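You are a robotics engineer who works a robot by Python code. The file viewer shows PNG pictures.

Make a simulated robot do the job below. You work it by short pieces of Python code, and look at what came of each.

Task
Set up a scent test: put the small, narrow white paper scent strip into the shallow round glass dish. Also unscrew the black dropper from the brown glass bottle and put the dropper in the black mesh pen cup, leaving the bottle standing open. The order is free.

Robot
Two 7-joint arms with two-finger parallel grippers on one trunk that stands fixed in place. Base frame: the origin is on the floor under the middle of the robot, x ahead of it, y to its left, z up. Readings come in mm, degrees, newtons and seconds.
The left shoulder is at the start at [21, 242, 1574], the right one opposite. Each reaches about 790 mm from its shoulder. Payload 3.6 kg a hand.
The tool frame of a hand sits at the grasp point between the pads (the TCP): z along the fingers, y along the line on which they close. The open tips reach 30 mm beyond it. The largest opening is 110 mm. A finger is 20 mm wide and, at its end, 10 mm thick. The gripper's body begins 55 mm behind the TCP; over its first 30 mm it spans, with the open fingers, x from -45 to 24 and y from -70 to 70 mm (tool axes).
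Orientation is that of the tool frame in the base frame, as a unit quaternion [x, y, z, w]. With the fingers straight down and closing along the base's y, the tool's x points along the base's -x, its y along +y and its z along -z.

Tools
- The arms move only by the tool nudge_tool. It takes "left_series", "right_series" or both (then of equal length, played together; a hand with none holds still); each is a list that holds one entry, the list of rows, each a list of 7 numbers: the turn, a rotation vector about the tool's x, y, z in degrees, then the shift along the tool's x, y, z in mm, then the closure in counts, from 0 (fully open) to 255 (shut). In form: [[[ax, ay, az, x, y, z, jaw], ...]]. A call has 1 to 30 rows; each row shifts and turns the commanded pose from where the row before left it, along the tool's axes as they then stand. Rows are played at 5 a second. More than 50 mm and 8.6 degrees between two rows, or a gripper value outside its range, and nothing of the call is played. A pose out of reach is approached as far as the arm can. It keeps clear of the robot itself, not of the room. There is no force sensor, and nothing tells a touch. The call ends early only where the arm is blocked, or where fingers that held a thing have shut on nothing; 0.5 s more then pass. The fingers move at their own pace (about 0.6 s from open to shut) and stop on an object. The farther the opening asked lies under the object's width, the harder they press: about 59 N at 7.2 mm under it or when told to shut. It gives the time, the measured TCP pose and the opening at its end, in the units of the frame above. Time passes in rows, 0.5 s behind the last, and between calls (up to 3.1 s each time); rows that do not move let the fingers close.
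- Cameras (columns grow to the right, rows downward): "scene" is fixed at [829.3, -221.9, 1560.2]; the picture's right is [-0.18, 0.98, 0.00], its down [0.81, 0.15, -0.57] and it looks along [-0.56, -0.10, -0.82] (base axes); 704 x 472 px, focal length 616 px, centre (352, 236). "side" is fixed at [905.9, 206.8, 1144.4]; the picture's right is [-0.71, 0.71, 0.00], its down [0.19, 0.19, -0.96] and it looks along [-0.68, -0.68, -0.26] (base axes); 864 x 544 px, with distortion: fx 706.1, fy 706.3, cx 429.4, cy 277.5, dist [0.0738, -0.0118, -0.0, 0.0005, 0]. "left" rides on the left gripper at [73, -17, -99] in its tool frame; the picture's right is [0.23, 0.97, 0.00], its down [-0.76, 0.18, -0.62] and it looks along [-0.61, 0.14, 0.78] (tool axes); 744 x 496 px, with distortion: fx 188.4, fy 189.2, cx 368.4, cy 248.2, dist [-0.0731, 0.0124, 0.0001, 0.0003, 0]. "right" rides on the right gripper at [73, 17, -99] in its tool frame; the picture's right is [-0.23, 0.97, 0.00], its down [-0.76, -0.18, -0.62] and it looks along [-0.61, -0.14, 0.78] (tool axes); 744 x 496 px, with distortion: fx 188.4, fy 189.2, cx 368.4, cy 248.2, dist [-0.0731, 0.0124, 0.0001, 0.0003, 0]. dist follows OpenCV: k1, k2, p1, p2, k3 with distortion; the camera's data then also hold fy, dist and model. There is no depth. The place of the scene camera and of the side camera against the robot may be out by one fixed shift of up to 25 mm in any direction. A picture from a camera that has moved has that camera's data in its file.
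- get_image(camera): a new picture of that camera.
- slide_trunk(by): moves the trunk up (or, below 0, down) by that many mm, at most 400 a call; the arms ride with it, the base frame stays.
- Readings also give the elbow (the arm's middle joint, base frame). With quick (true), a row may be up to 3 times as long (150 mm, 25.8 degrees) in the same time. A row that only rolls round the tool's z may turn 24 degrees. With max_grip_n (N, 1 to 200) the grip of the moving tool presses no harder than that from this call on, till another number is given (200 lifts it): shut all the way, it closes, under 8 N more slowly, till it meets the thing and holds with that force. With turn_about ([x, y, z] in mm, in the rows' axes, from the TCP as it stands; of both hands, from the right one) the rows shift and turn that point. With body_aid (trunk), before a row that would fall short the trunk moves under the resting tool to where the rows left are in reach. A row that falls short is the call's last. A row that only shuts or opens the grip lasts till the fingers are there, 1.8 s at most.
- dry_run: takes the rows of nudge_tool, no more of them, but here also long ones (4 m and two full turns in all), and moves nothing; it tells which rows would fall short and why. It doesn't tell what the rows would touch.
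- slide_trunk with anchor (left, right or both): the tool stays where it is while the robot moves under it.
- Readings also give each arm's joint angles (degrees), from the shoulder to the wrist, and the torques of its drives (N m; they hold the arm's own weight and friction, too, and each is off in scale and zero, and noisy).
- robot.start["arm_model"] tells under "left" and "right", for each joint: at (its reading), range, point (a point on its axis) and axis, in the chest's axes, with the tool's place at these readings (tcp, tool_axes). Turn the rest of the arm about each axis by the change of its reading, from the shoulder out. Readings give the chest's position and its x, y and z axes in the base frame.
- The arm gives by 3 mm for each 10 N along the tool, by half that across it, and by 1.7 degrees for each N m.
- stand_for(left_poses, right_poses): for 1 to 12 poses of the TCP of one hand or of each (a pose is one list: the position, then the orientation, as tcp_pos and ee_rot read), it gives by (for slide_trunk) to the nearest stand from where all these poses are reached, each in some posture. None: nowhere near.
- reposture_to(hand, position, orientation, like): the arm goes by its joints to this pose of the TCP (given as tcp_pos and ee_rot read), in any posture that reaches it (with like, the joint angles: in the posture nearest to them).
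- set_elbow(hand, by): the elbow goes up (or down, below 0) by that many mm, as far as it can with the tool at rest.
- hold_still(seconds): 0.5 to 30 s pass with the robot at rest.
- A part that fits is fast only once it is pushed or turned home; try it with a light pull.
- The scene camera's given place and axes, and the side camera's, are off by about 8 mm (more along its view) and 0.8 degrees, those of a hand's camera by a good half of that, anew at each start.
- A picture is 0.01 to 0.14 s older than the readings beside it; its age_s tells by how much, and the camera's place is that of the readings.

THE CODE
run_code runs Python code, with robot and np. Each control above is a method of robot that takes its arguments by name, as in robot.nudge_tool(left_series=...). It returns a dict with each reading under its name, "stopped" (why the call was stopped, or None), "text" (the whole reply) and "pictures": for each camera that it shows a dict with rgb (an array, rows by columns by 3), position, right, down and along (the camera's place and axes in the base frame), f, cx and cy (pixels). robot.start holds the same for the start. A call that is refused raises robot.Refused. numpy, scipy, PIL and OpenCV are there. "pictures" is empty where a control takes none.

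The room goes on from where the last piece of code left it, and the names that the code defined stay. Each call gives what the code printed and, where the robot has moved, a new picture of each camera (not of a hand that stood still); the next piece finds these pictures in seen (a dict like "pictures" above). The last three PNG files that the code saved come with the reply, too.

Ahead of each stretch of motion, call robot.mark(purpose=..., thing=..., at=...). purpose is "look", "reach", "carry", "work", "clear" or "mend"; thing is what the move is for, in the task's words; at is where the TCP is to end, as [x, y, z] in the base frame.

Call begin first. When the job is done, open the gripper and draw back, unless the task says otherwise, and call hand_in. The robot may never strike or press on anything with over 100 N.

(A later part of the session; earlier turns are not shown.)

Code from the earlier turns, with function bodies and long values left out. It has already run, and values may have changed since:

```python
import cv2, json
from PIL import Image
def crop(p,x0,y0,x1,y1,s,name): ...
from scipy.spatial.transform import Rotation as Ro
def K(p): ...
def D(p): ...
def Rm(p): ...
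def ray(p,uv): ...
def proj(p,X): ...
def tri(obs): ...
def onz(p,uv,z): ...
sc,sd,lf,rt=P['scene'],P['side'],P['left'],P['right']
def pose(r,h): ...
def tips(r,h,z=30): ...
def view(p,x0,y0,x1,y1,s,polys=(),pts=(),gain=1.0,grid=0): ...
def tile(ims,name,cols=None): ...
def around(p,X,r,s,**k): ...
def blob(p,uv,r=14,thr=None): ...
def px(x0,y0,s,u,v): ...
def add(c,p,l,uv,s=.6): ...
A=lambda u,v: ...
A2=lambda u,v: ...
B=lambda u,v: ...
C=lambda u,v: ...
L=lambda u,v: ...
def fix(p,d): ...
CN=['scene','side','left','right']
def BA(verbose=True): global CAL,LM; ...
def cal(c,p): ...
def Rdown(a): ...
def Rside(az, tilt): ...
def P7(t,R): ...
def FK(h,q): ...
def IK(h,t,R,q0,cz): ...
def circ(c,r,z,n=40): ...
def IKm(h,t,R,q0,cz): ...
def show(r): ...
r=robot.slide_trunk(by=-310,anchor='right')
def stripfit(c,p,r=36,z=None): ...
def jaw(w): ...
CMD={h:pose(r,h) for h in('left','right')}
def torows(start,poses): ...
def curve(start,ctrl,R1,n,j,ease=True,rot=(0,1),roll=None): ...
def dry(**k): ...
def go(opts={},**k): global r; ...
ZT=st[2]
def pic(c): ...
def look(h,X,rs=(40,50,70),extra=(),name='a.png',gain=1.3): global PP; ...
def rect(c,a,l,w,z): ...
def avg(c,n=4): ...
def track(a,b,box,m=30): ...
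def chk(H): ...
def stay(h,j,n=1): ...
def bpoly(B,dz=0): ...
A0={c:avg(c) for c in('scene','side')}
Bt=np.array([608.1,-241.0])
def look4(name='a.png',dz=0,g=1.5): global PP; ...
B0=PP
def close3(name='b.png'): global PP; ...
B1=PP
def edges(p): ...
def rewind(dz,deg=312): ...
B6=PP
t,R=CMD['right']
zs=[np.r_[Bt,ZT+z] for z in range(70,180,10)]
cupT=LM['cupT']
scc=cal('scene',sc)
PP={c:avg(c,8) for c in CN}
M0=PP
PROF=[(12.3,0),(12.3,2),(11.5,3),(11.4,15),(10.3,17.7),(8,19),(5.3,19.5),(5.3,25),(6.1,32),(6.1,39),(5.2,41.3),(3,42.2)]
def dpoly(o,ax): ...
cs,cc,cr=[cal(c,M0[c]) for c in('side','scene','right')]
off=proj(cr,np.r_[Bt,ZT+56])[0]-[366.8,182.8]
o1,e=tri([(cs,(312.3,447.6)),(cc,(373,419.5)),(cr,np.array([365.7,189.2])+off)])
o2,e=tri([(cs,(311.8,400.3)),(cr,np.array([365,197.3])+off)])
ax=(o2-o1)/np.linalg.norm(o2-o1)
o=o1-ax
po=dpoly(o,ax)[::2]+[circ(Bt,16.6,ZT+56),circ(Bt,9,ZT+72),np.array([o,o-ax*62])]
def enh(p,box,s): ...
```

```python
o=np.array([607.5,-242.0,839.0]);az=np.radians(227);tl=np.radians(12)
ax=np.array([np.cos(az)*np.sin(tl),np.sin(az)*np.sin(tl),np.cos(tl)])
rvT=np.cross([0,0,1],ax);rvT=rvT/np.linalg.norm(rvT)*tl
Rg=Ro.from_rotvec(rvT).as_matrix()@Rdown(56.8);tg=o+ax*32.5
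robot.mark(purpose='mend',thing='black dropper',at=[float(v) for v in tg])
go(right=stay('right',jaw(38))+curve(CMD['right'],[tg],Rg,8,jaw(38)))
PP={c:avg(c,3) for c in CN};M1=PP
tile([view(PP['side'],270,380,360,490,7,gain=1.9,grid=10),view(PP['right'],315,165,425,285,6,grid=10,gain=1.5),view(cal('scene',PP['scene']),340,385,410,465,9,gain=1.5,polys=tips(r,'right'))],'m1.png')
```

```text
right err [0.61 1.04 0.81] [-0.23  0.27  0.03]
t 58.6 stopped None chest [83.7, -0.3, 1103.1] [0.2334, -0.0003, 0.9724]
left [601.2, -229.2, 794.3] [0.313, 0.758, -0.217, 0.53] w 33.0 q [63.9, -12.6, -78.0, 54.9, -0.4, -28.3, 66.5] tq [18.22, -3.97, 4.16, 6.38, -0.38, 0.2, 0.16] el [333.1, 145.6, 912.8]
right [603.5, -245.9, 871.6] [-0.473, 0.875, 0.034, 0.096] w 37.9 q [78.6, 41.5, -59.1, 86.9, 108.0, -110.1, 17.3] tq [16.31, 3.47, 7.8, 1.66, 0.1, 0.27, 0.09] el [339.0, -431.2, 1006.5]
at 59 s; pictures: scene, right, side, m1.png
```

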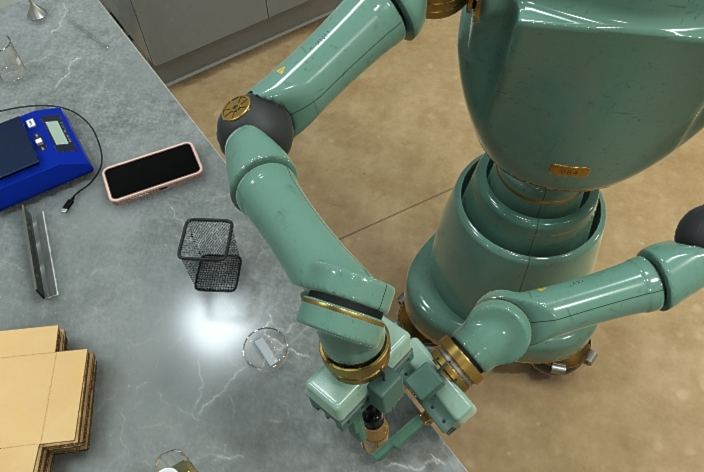

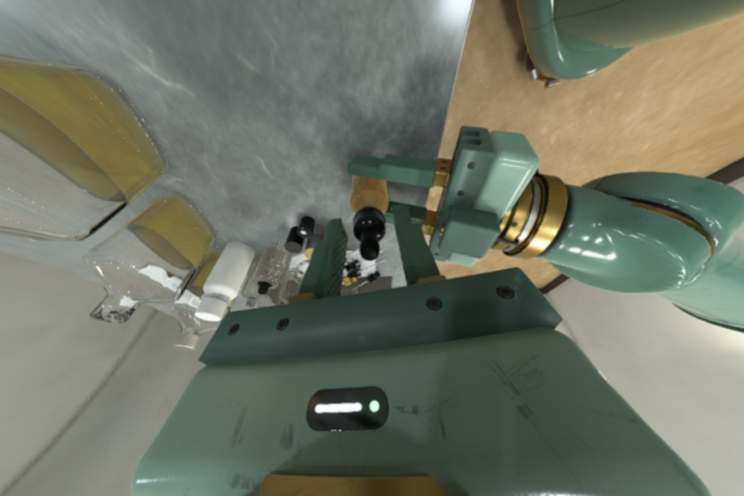

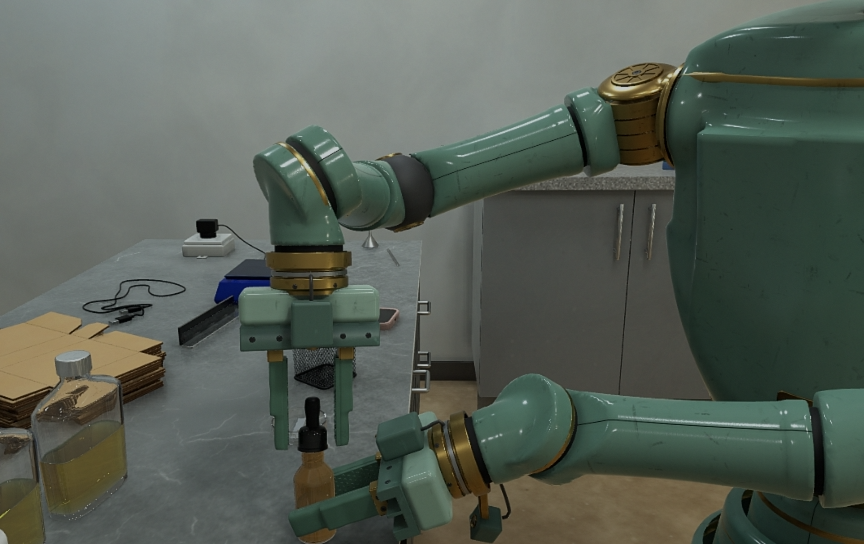

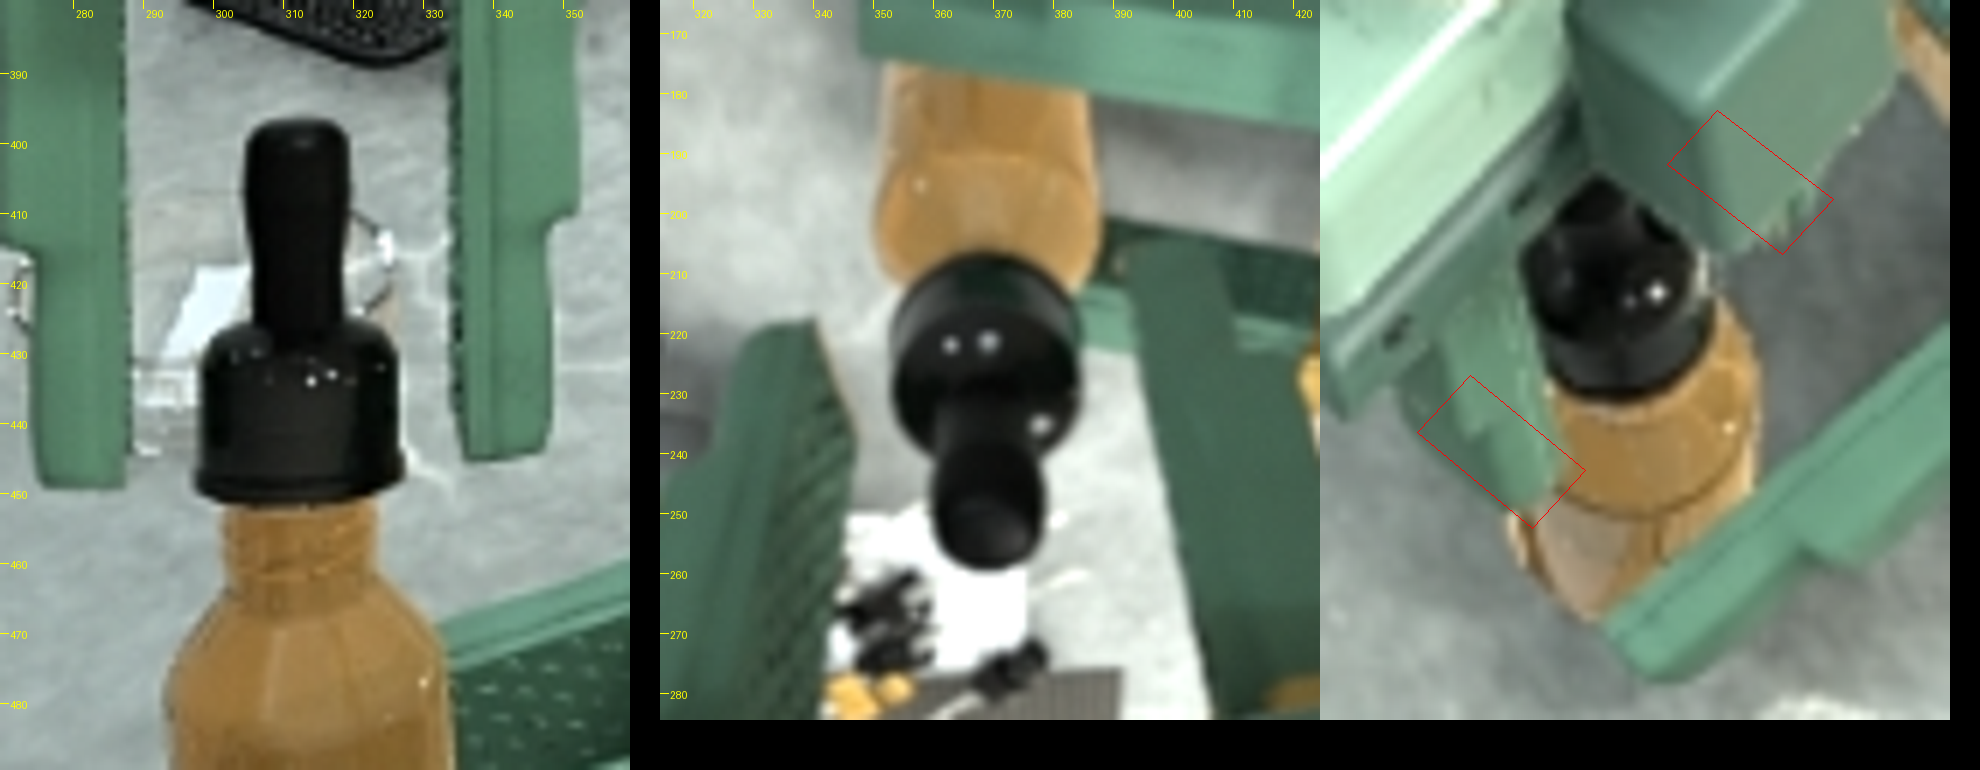

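```python
t,R=CMD['right'];t=t+R[:,1]*.6
go(dict(max_grip_n=20),right=[(t,R,jaw(38)),(t,R,255)])
if r['stopped'] is None and 20<r['right_width']<26:
    piv=t-ax*36;pv2=np.r_[608.2,-240.6,piv[2]];print(piv)
    p=[]
    for d,f in zip((1.5,4,7,10,13,16,19,21.5,23),(0,0,.1,.27,.47,.67,.84,.95,1)):
        Q=Ro.from_rotvec(rvT*(1-f)).as_matrix();p.append((piv+(pv2-piv)*f+Q[:,2]*(36+d),Q@Rdown(56.8),255))
    robot.mark(purpose='carry',thing='black dropper',at=[608,-241,960])
    go(right=p)
PP={c:avg(c,4) for c in CN};M2=PP
tile([view(PP['side'],270,360,360,490,6,gain=1.9,grid=10),view(PP['right'],315,165,425,285,6,grid=10,gain=1.5),enh(PP['left'],(320,185,400,310),6)],'m2.png')
```

```text
right err [ 0.41 -0.39  1.43] [-0.07 -0.03  0.02]
t 60.5 stopped None chest [83.7, -0.2, 1103.1] [0.2334, -0.0001, 0.9724]
left [601.1, -229.2, 794.2] [0.313, 0.758, -0.218, 0.529] w 33.0 q [63.9, -12.6, -78.0, 54.9, -0.4, -28.3, 66.5] tq [18.1, -3.97, 4.46, 6.26, -0.54, 0.14, 0.17] el [333.1, 145.6, 912.8]
right [602.8, -247.0, 872.2] [-0.473, 0.875, 0.034, 0.099] w 23.0 q [78.4, 41.7, -59.0, 87.3, 107.7, -109.8, 17.3] tq [16.31, 3.3, 7.14, 2.09, 0.35, 0.12, 0.16] el [338.4, -431.0, 1006.9]
[ 607.5  -241.14  835.56]
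right err [-1.    0.2   0.34] [ 0.05 -0.1   0.08]
t 62.7 stopped None chest [83.7, -0.2, 1103.1] [0.2334, -0.0002, 0.9724]
left [601.2, -229.2, 794.2] [0.314, 0.757, -0.219, 0.53] w 33.0 q [63.8, -12.6, -78.0, 54.8, -0.5, -28.2, 66.5] tq [18.17, -4.62, 4.09, 5.69, -0.48, 0.22, 0.16] el [333.1, 145.6, 912.8]
right [607.2, -240.4, 894.9] [-0.475, 0.88, 0.0, 0.001] w 23.0 q [88.7, 35.0, -67.8, 78.0, 118.9, -125.0, 26.2] tq [16.91, 1.4, 7.32, 1.2, -0.01, 0.1, 0.19] el [368.7, -401.8, 1035.6]
at 63 s; pictures: scene, right, side, m2.png
```

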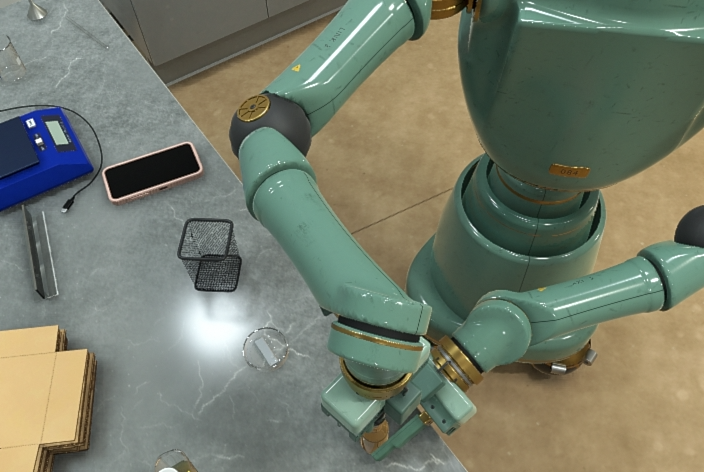

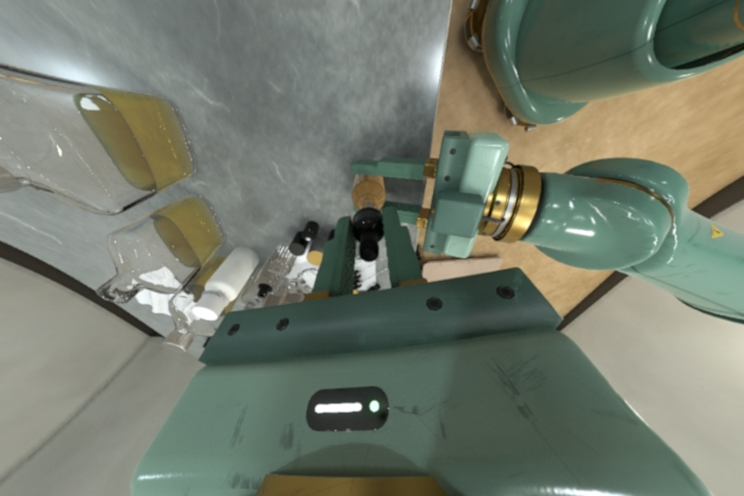

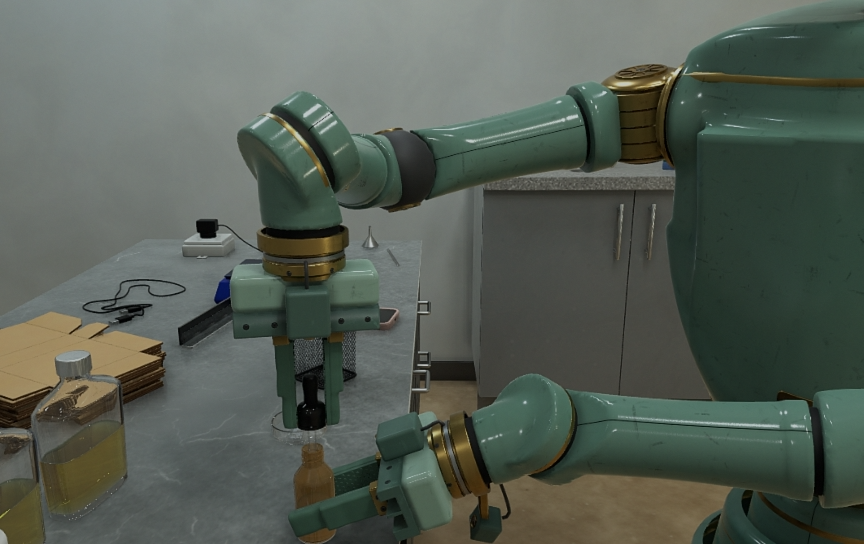

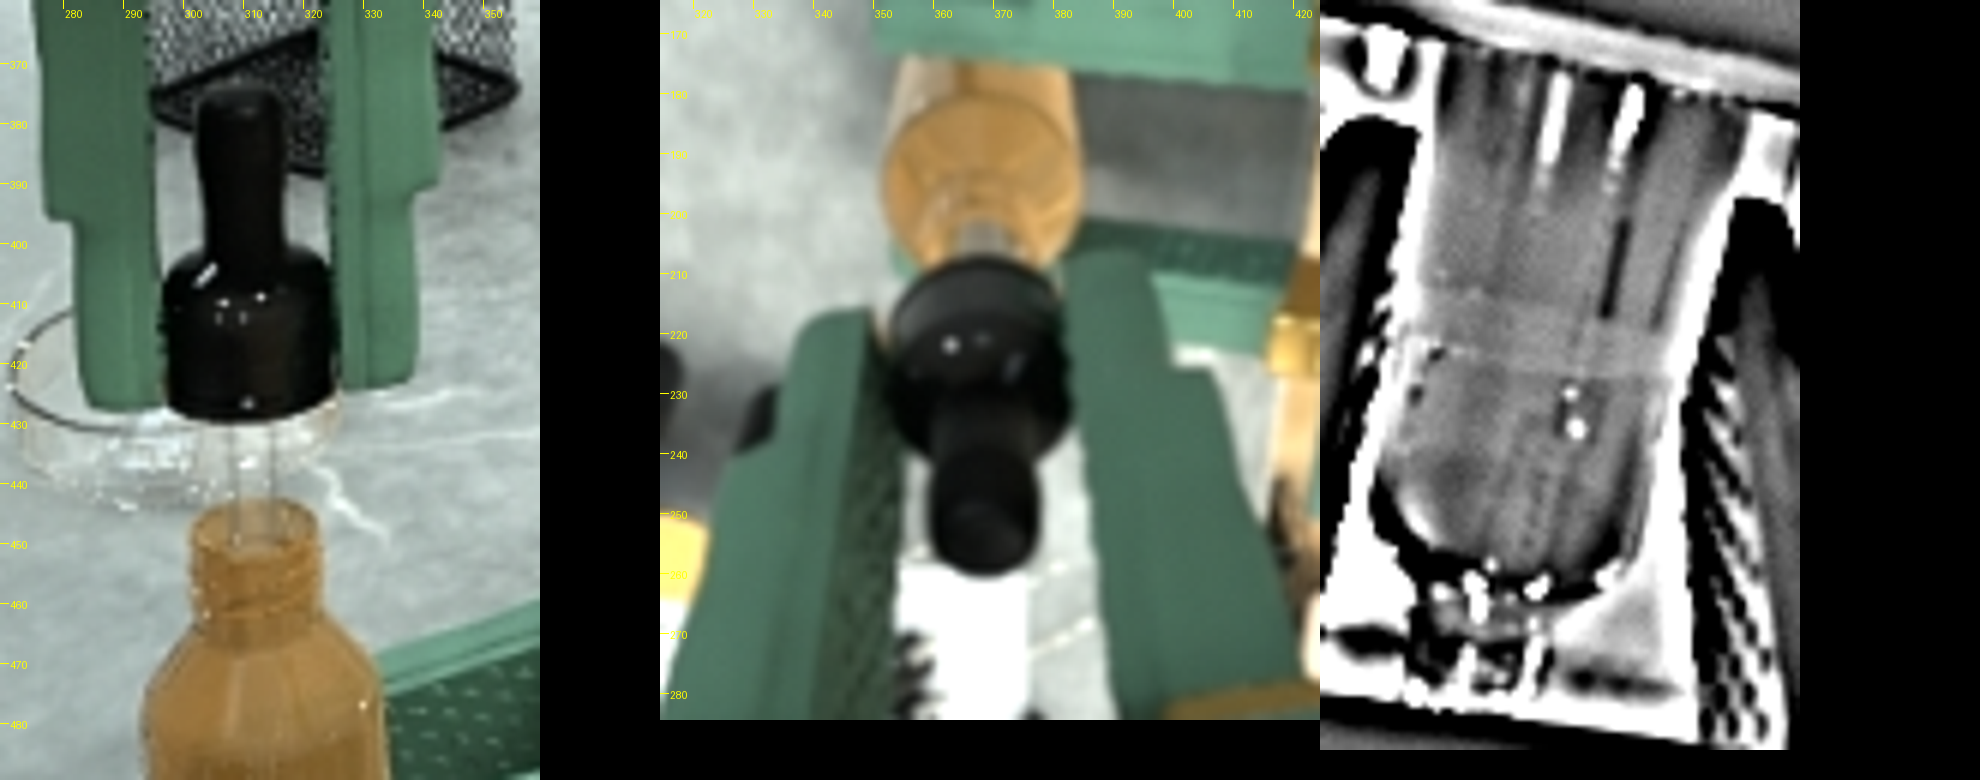

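```python
t,R=CMD['right']
go(right=curve(CMD['right'],[t+[0,0,56]],R,12,255))
PP={c:avg(c,4) for c in CN};M3=PP
zs=[np.r_[Bt,ZT+z] for z in range(80,170,10)]
tile([view(cal('side',PP['side']),270,300,360,490,5,gain=1.9,grid=10,pts=[z+[-14,9.5,0] for z in zs]),view(PP['right'],315,155,425,285,6,grid=10,gain=1.5)],'m3.png')
```

```text
right err [-1.5  -0.1   0.74] [ 0.11 -0.2   0.08]
t 65.4 stopped None chest [83.7, -0.2, 1103.1] [0.2334, -0.0002, 0.9724]
left [601.2, -229.2, 794.2] [0.313, 0.757, -0.219, 0.53] w 33.0 q [63.8, -12.6, -78.0, 54.9, -0.4, -28.3, 66.5] tq [18.34, -4.25, 3.97, 6.32, -0.29, 0.15, 0.13] el [333.1, 145.6, 912.8]
right [606.7, -240.7, 951.3] [-0.475, 0.88, 0.0, 0.002] w 23.0 q [96.6, 35.3, -70.3, 77.6, 128.2, -130.7, 30.9] tq [17.78, 1.56, 7.48, 0.92, 0.13, 0.03, 0.14] el [373.2, -399.8, 1074.5]
at 65 s; pictures: scene, right, side, m3.png
```

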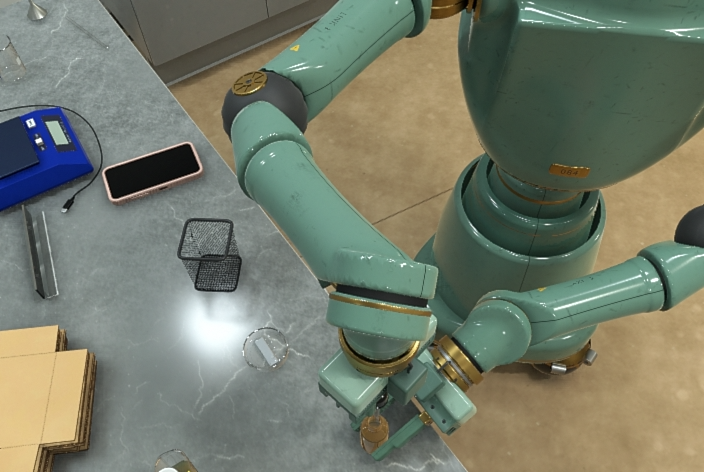

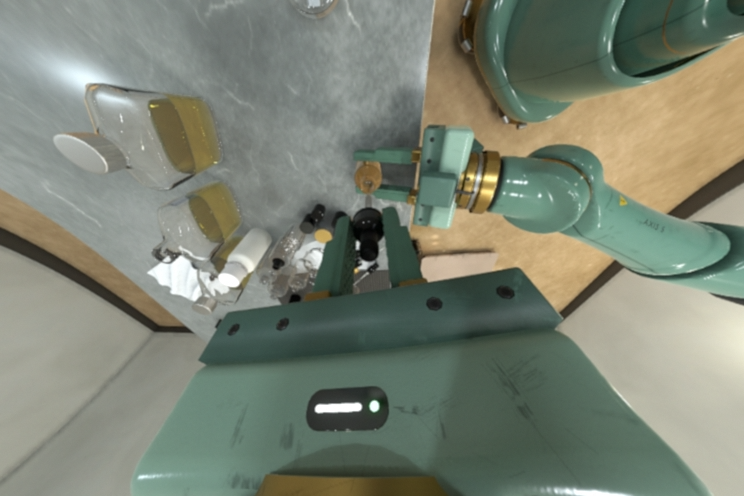

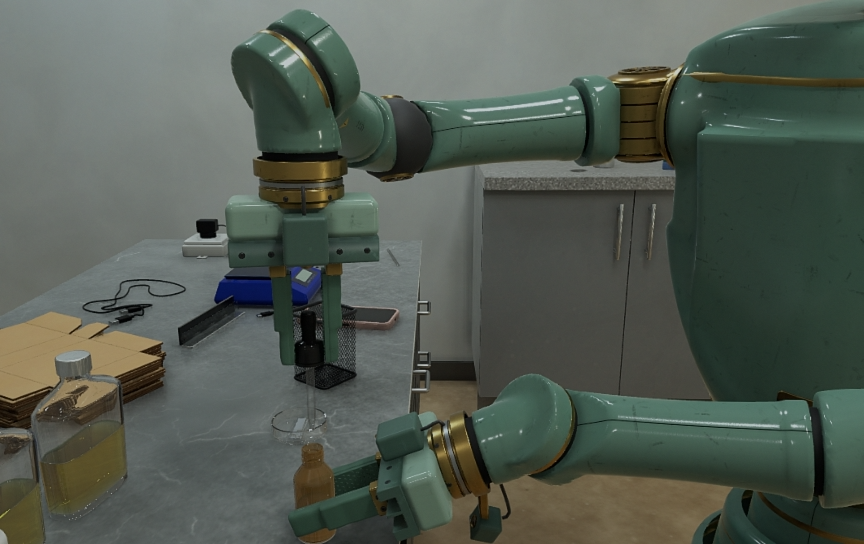

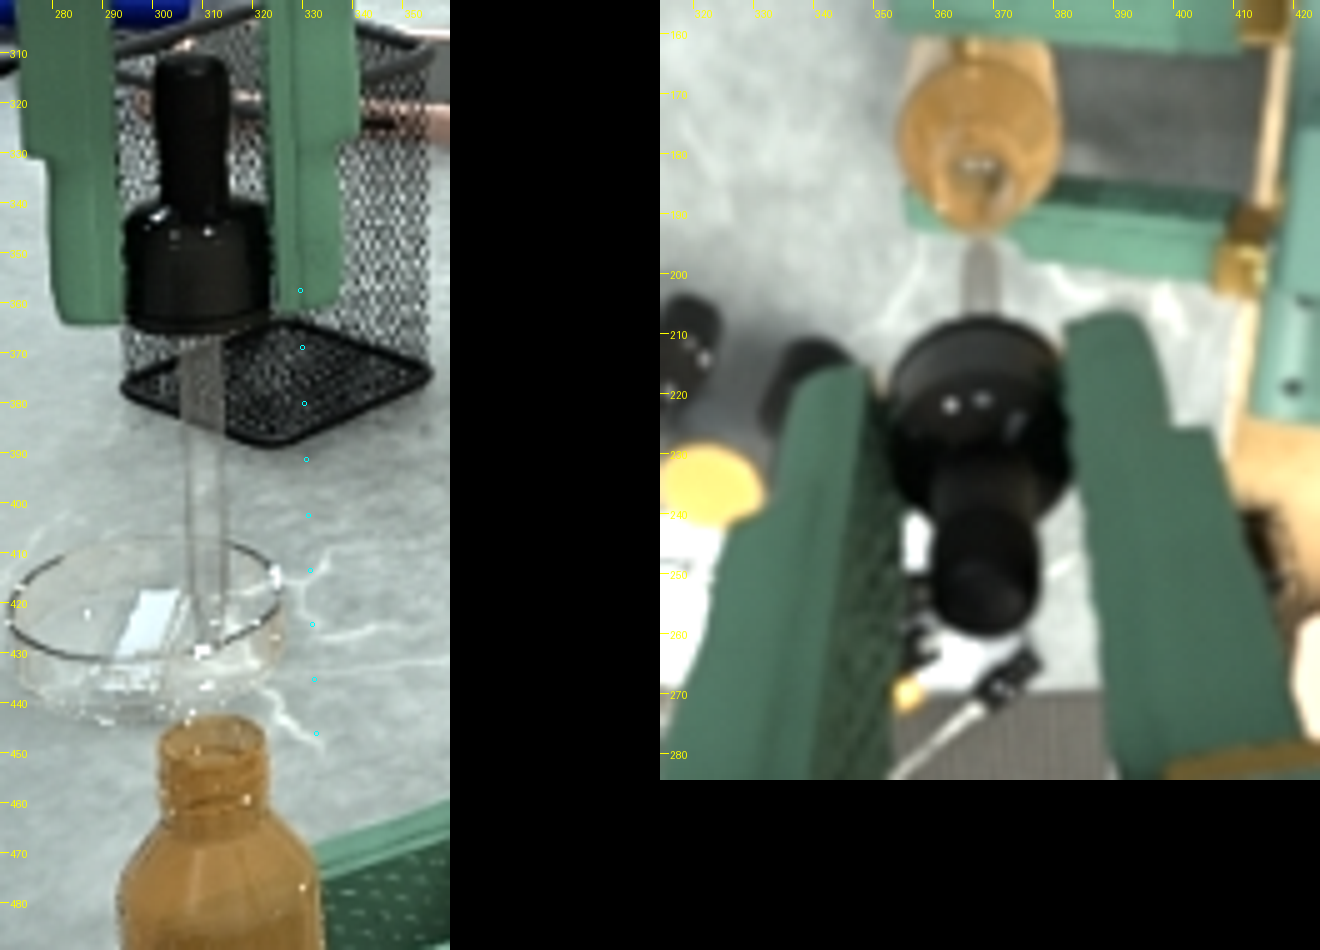

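```python
cup=np.array([401.2,-505.2]);t,R=CMD['right']
tl=np.radians(6);a2=np.radians(232);ax2=np.array([np.cos(a2)*np.sin(tl),np.sin(a2)*np.sin(tl),np.cos(tl)])
rv=np.cross([0,0,1],ax2);Rc=Ro.from_rotvec(rv/np.linalg.norm(rv)*tl).as_matrix()@Rdown(52)
rim=np.r_[cup,ZT+91];fin=rim+ax2*9;hov=fin+[0,0,100]
pr=curve(CMD['right'],[t+[-20,-26,35],hov+[15,20,45],hov],Rc,16,255)
tl0,Rl0=CMD['left']
pl=stay('left',jaw(66),3)+curve(CMD['left'],[tl0-Rl0[:,2]*130],Rl0,13,jaw(66))
d=dry(left=pl,right=pr);print(d,fin,[(round(np.linalg.norm((p[0]+p[1][:,2]*95)[:2]-cup)),round(p[0][2]-95-ZT)) for p in pr])
if d.startswith('every'):
    robot.mark(purpose='carry',thing='black dropper',at=[float(v) for v in fin])
    go(left=pl,right=pr)
    tt,RR=pose(r,'right')
    look('right',rim+[0,0,20],rs=(70,90,70),extra=[rect(cup,7,65,65,ZT+91),np.array([tt,tt+RR[:,2]*95])],name='m4.png')
```

```text
every row is in reach [ 400.62 -505.94  860.05] [(329, 101), (316, 107), (299, 112), (278, 117), (254, 122), (228, 125), (201, 128), (172, 130), (144, 131), (116, 131), (90, 130), (66, 127), (44, 124), (27, 118), (15, 112), (9, 105)]
left err [ 0.38  1.52 -0.75] [ 0.03  0.27 -0.02]
right err [ 0.18 -0.56 -1.35] [-0.01 -0.   -0.05]
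t 69.0 stopped None chest [85.0, -0.5, 1101.8] [0.2338, -0.0002, 0.9723]
left [512.8, -143.8, 838.6] [0.314, 0.758, -0.219, 0.528] w 65.7 q [56.5, 8.9, -76.3, 100.1, 9.5, -54.6, 67.2] tq [16.04, -2.45, 5.38, 6.5, -0.74, 0.31, 0.14] el [319.3, 262.2, 873.8]
right [400.8, -506.5, 958.7] [-0.438, 0.897, 0.023, 0.047] w 23.0 q [85.7, 95.7, -64.4, 107.5, 134.8, -112.8, -2.4] tq [6.11, 4.96, 8.07, -0.42, 0.18, 0.03, 0.19] el [105.7, -554.1, 1112.5]
at 69 s; pictures: scene, right, left, side, m4.png
```

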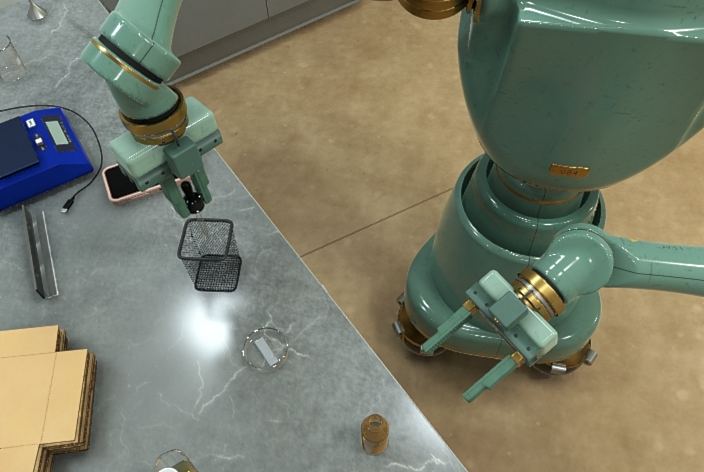

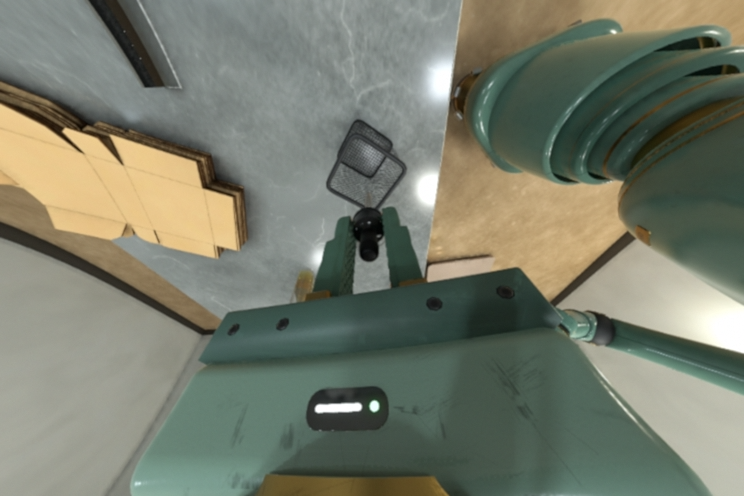

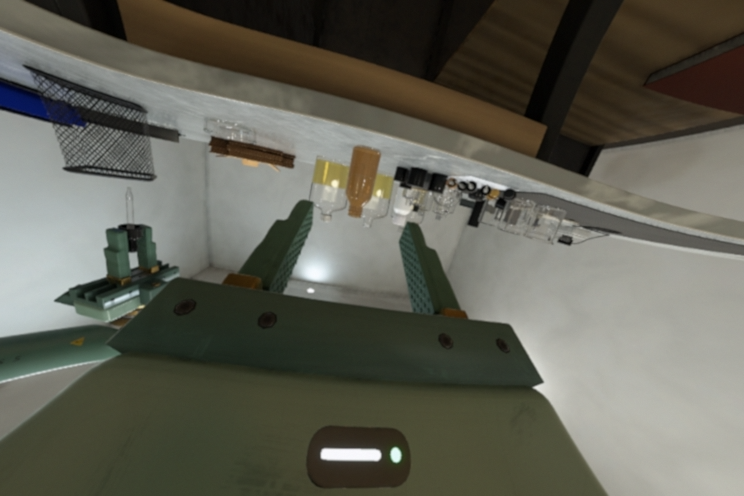

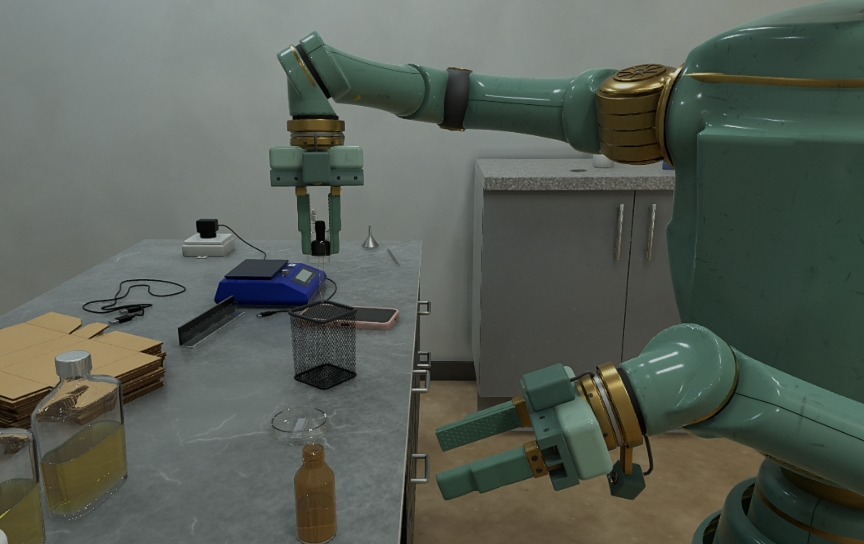

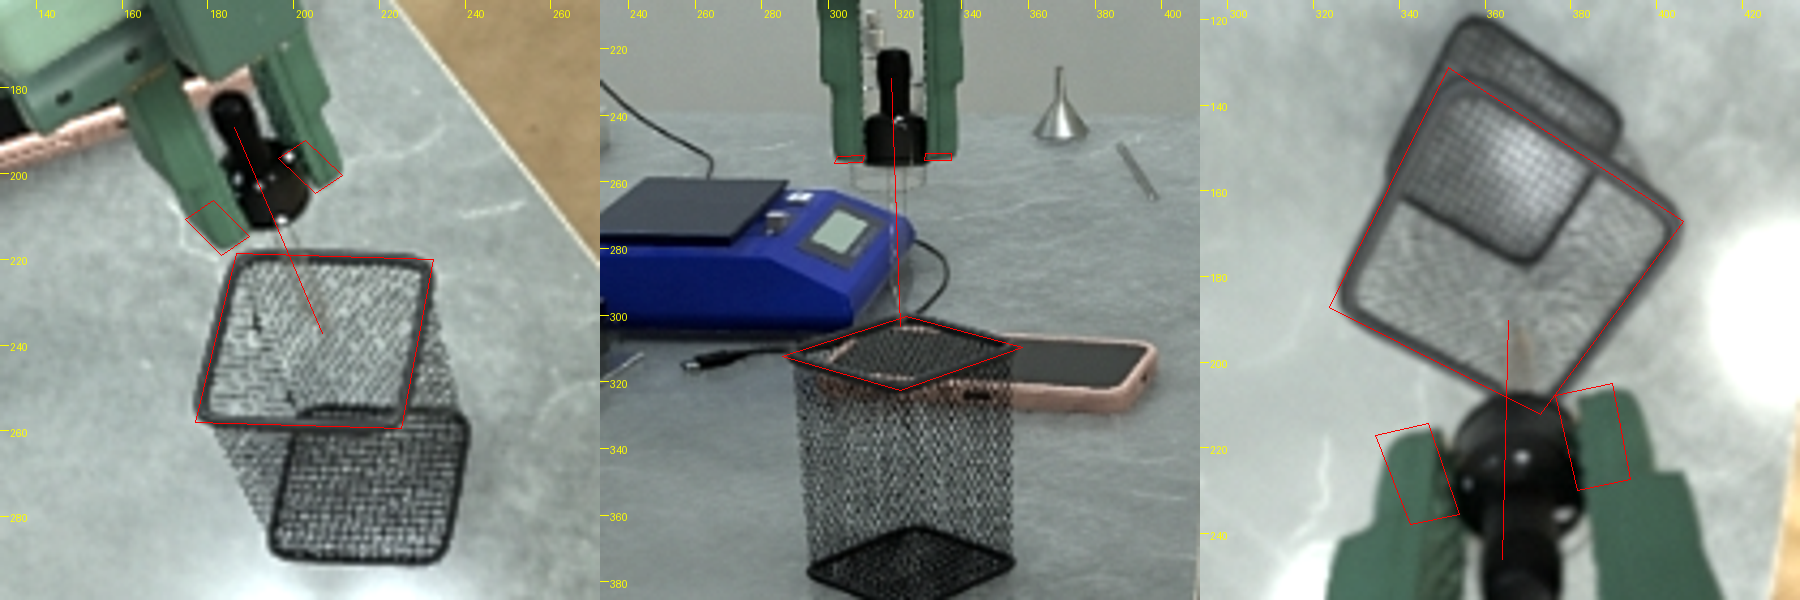

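```python
PP={c:avg(c,5) for c in CN};tt,RR=pose(r,'right')
marks=[tt+RR[:,2]*z for z in(30,80,90,100)]
tile([around(cal('left',PP['left']),tt+RR[:,2]*60,32,11,pts=marks,gain=1.3),around(cal('side',PP['side']),tt+RR[:,2]*60,36,10,pts=marks,gain=1.8),view(M3['side'],290,395,335,455,12,gain=1.6,grid=10)],'m5.png')
print(tri([(cal('scene',sc),px(160,200,4,233,292)),(cal('side',sd),px(240,280,4,341,385))]))
```

```text
(array([ 401.4, -505.6,  760.8]), [[0.0, -0.0], [-0.0, 0.0]])
at 69 s; pictures: none, as the robot has not moved
```

View /workdir/runs/start0/m5.png

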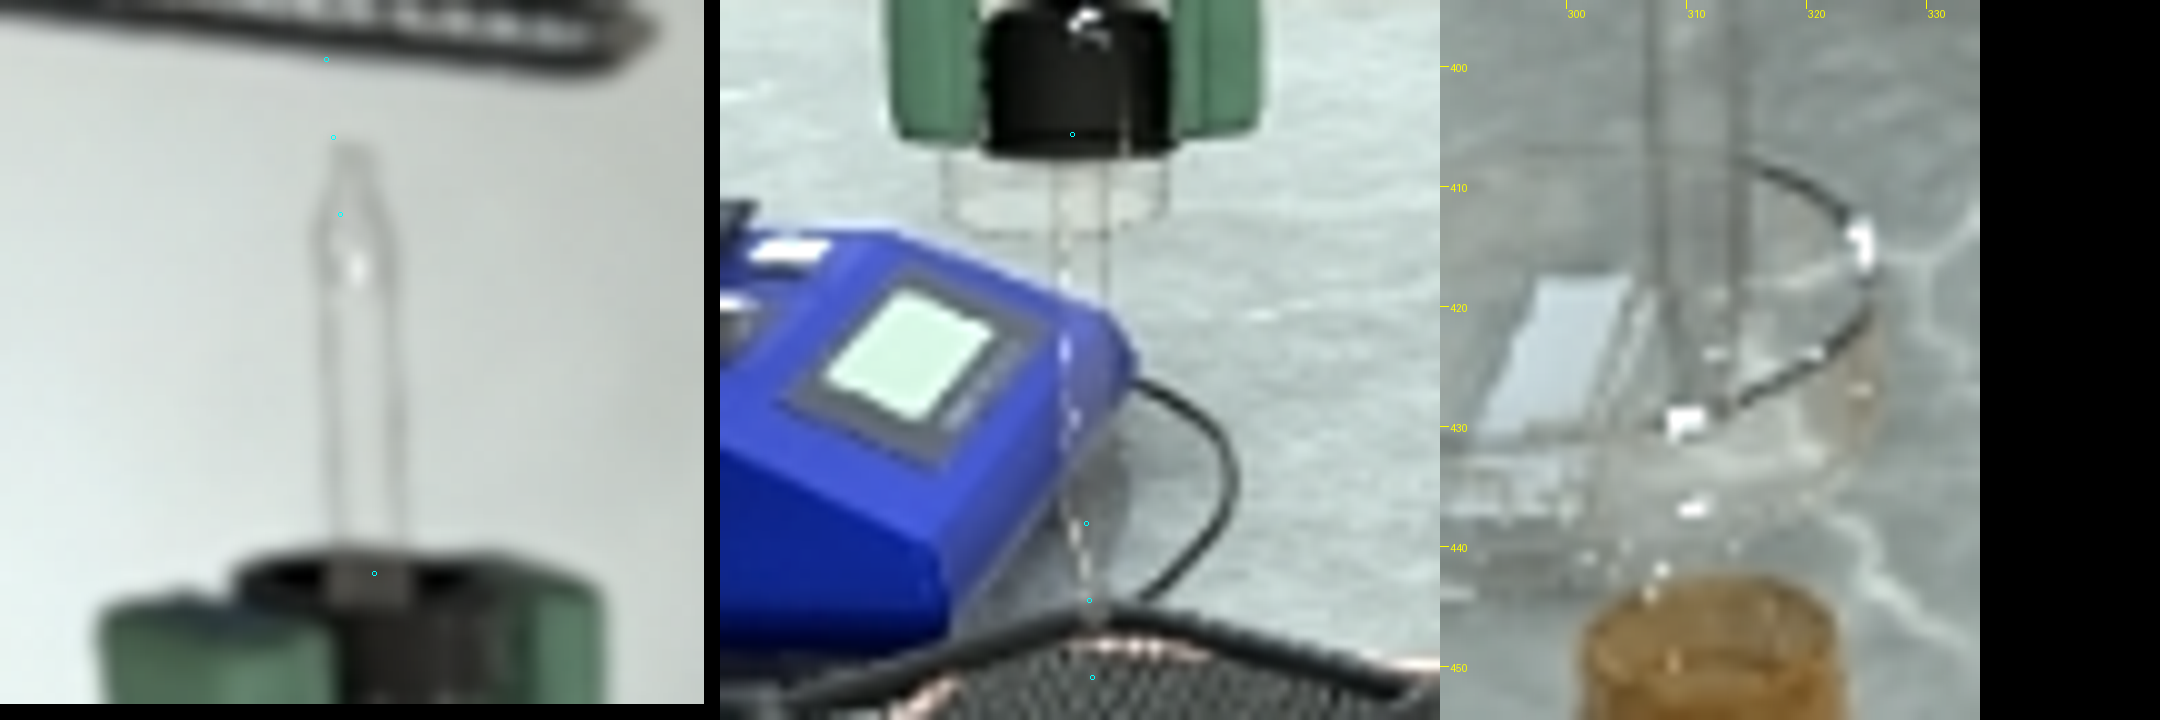

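```python
fin=np.array([400.7,-505.7,857.2])
go(right=curve(CMD['right'],[fin],Rc,11,255))
if r['stopped'] is None and np.linalg.norm(pose(r,'right')[0]-fin)<4:
    robot.mark(purpose='clear',thing='black dropper',at=[fin[0],fin[1],fin[2]+110])
    go(right=stay('right',jaw(30)))
PP={c:avg(c,3) for c in CN}
tile([around(cal(c,PP[c]),rim-[0,0,25],q,330/q,gain=1.6) for c,q in zip(CN,(55,70,70,90))],'m6.png',2)
```

```text
right err [-0.8  0.5 -0.8] [-0.01 -0.   -0.05]
t 71.5 stopped None chest [85.0, -0.5, 1101.8] [0.2338, -0.0003, 0.9723]
left [512.9, -144.1, 838.5] [0.314, 0.758, -0.218, 0.529] w 65.7 q [56.5, 8.8, -76.3, 100.0, 9.5, -54.5, 67.2] tq [15.68, -2.31, 5.46, 6.59, -0.73, 0.26, 0.15] el [319.3, 262.2, 873.8]
right [399.9, -505.2, 856.4] [-0.438, 0.897, 0.023, 0.047] w 23.0 q [77.1, 95.3, -75.2, 107.7, 118.3, -87.7, -14.6] tq [6.35, 6.86, 8.14, -0.47, 0.13, 0.14, 0.12] el [107.9, -555.6, 1104.3]
right err [-0.4  0.2 -0.3] [-0.01 -0.   -0.05]
t 72.1 stopped None chest [84.9, -0.5, 1101.8] [0.2337, -0.0002, 0.9723]
left [512.8, -144.0, 838.5] [0.314, 0.758, -0.218, 0.529] w 65.7 q [56.5, 8.8, -76.3, 100.0, 9.4, -54.5, 67.2] tq [15.74, -2.36, 5.33, 6.72, -0.72, 0.25, 0.16] el [319.3, 262.2, 873.8]
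right [400.3, -505.5, 856.9] [-0.438, 0.897, 0.023, 0.047] w 29.7 q [77.2, 95.3, -75.2, 107.5, 118.5, -87.9, -14.6] tq [6.51, 6.42, 7.96, -0.39, 0.14, 0.11, 0.16] el [107.9, -555.6, 1104.3]
at 72 s; pictures: scene, right, side, m6.png
```

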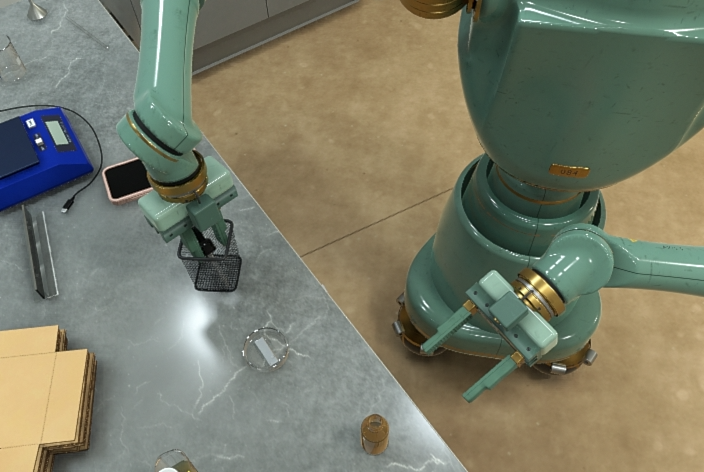

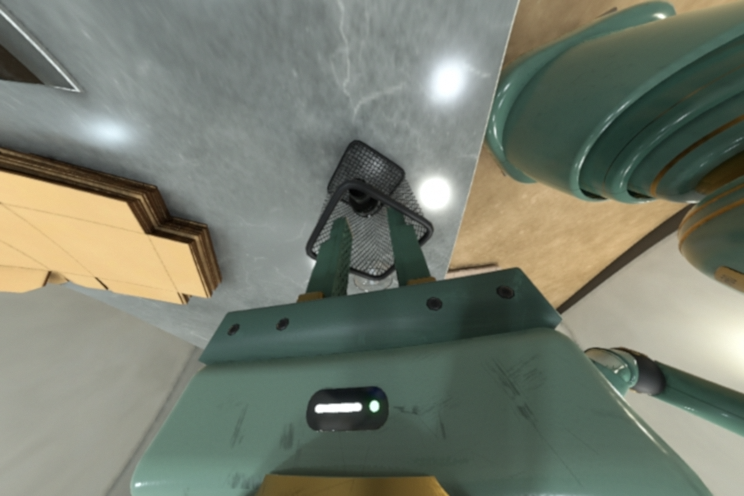

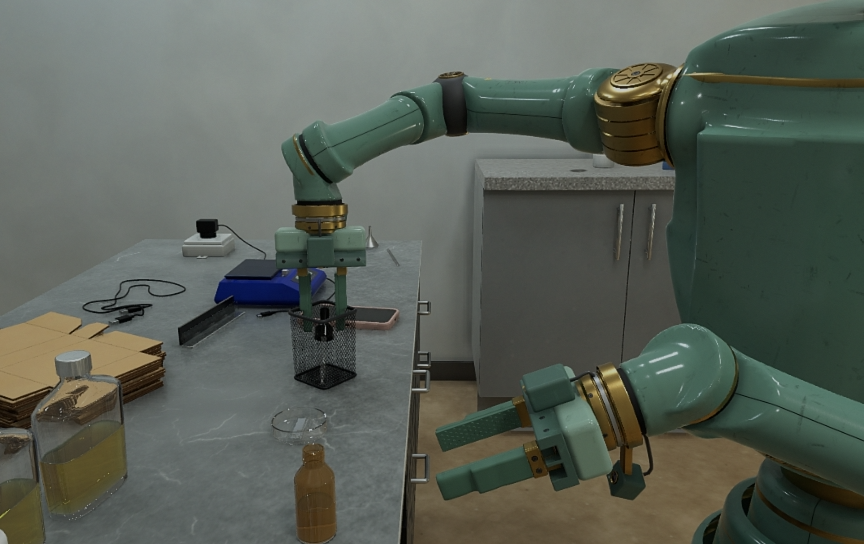

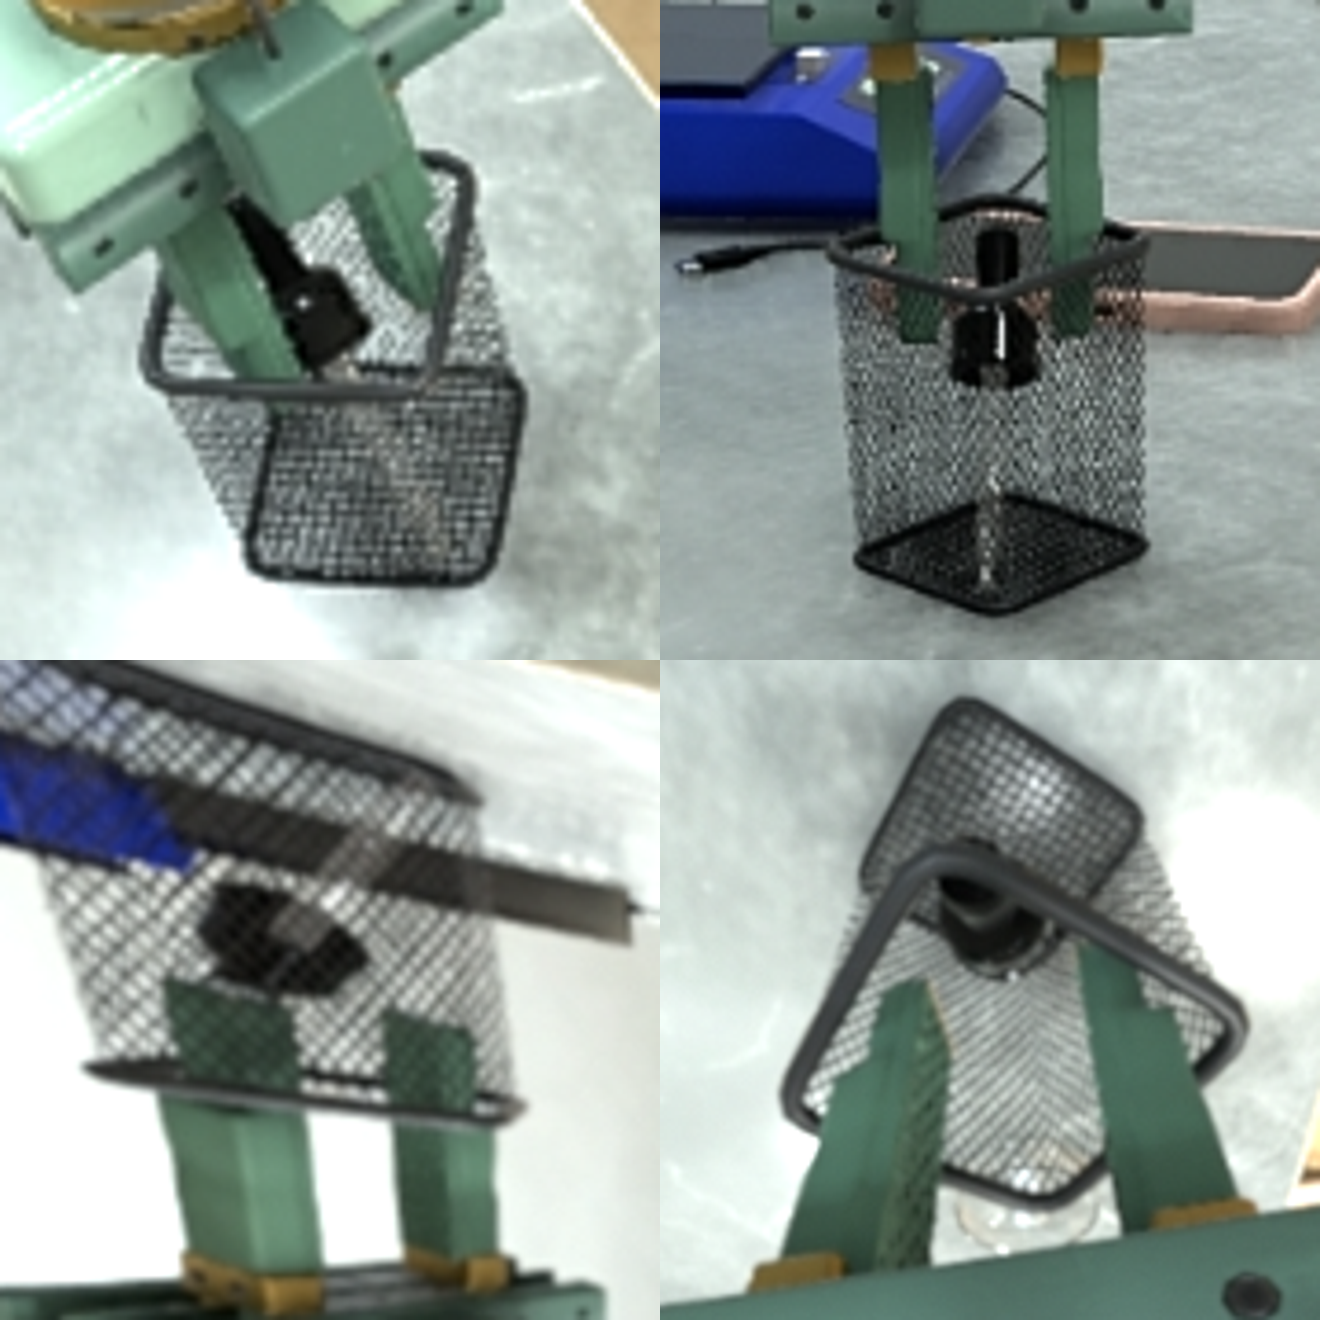

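```python
end=fin+[-10,15,120]
robot.mark(purpose='clear',thing='black dropper',at=[float(v) for v in end])
p=curve(CMD['right'],[fin+[0,0,70],fin+[0,0,90],end],Rc,9,jaw(30))
p=[(a,b,0 if a[2]>fin[2]+75 else j) for a,b,j in p]
go(right=p)
PP={c:avg(c,3) for c in CN}
tile([view(sc,160,200,420,472,3),view(PP['scene'],160,200,420,472,3),view(sd,200,280,460,544,3,gain=1.4),view(PP['side'],200,280,460,544,3,gain=1.4)],'end.png',2)
for n,b in(('cup',(176,216,200,292)),('dish',(240,325,290,373)),('phone',(100,140,206,206)),('card',(10,320,100,460))):
    try:print(n,track(sc,PP['scene'],b,6))
    except Exception as e:print(n,'n/a')
```

```text
right err [-0.6 -1.4  0.1] [ 0.24 -0.   -0.17]
t 74.4 stopped None chest [84.9, -0.4, 1101.8] [0.2337, -0.0002, 0.9723]
left [512.8, -144.0, 838.5] [0.314, 0.758, -0.218, 0.529] w 65.7 q [56.5, 8.8, -76.3, 100.0, 9.4, -54.5, 67.2] tq [15.81, -2.32, 5.41, 6.79, -0.69, 0.23, 0.15] el [319.3, 262.2, 873.8]
right [390.1, -492.1, 977.3] [-0.439, 0.897, 0.021, 0.048] w 109.9 q [82.0, 96.9, -57.7, 111.3, 138.2, -115.6, 2.4] tq [5.36, 5.21, 7.83, -1.22, 0.19, 0.08, 0.17] el [95.7, -553.6, 1114.9]
cup (array([-0.08, -0.04], dtype=float32), 0.8441540481434636)
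dish (array([ 0.07, -0.14], dtype=float32), 0.6888061743288846)
phone (array([-0.11,  0.13], dtype=float32), 0.7806670602373027)
card (array([0.  , 0.01], dtype=float32), 0.9987650091701897)
at 74 s; pictures: scene, right, side, end.png
```

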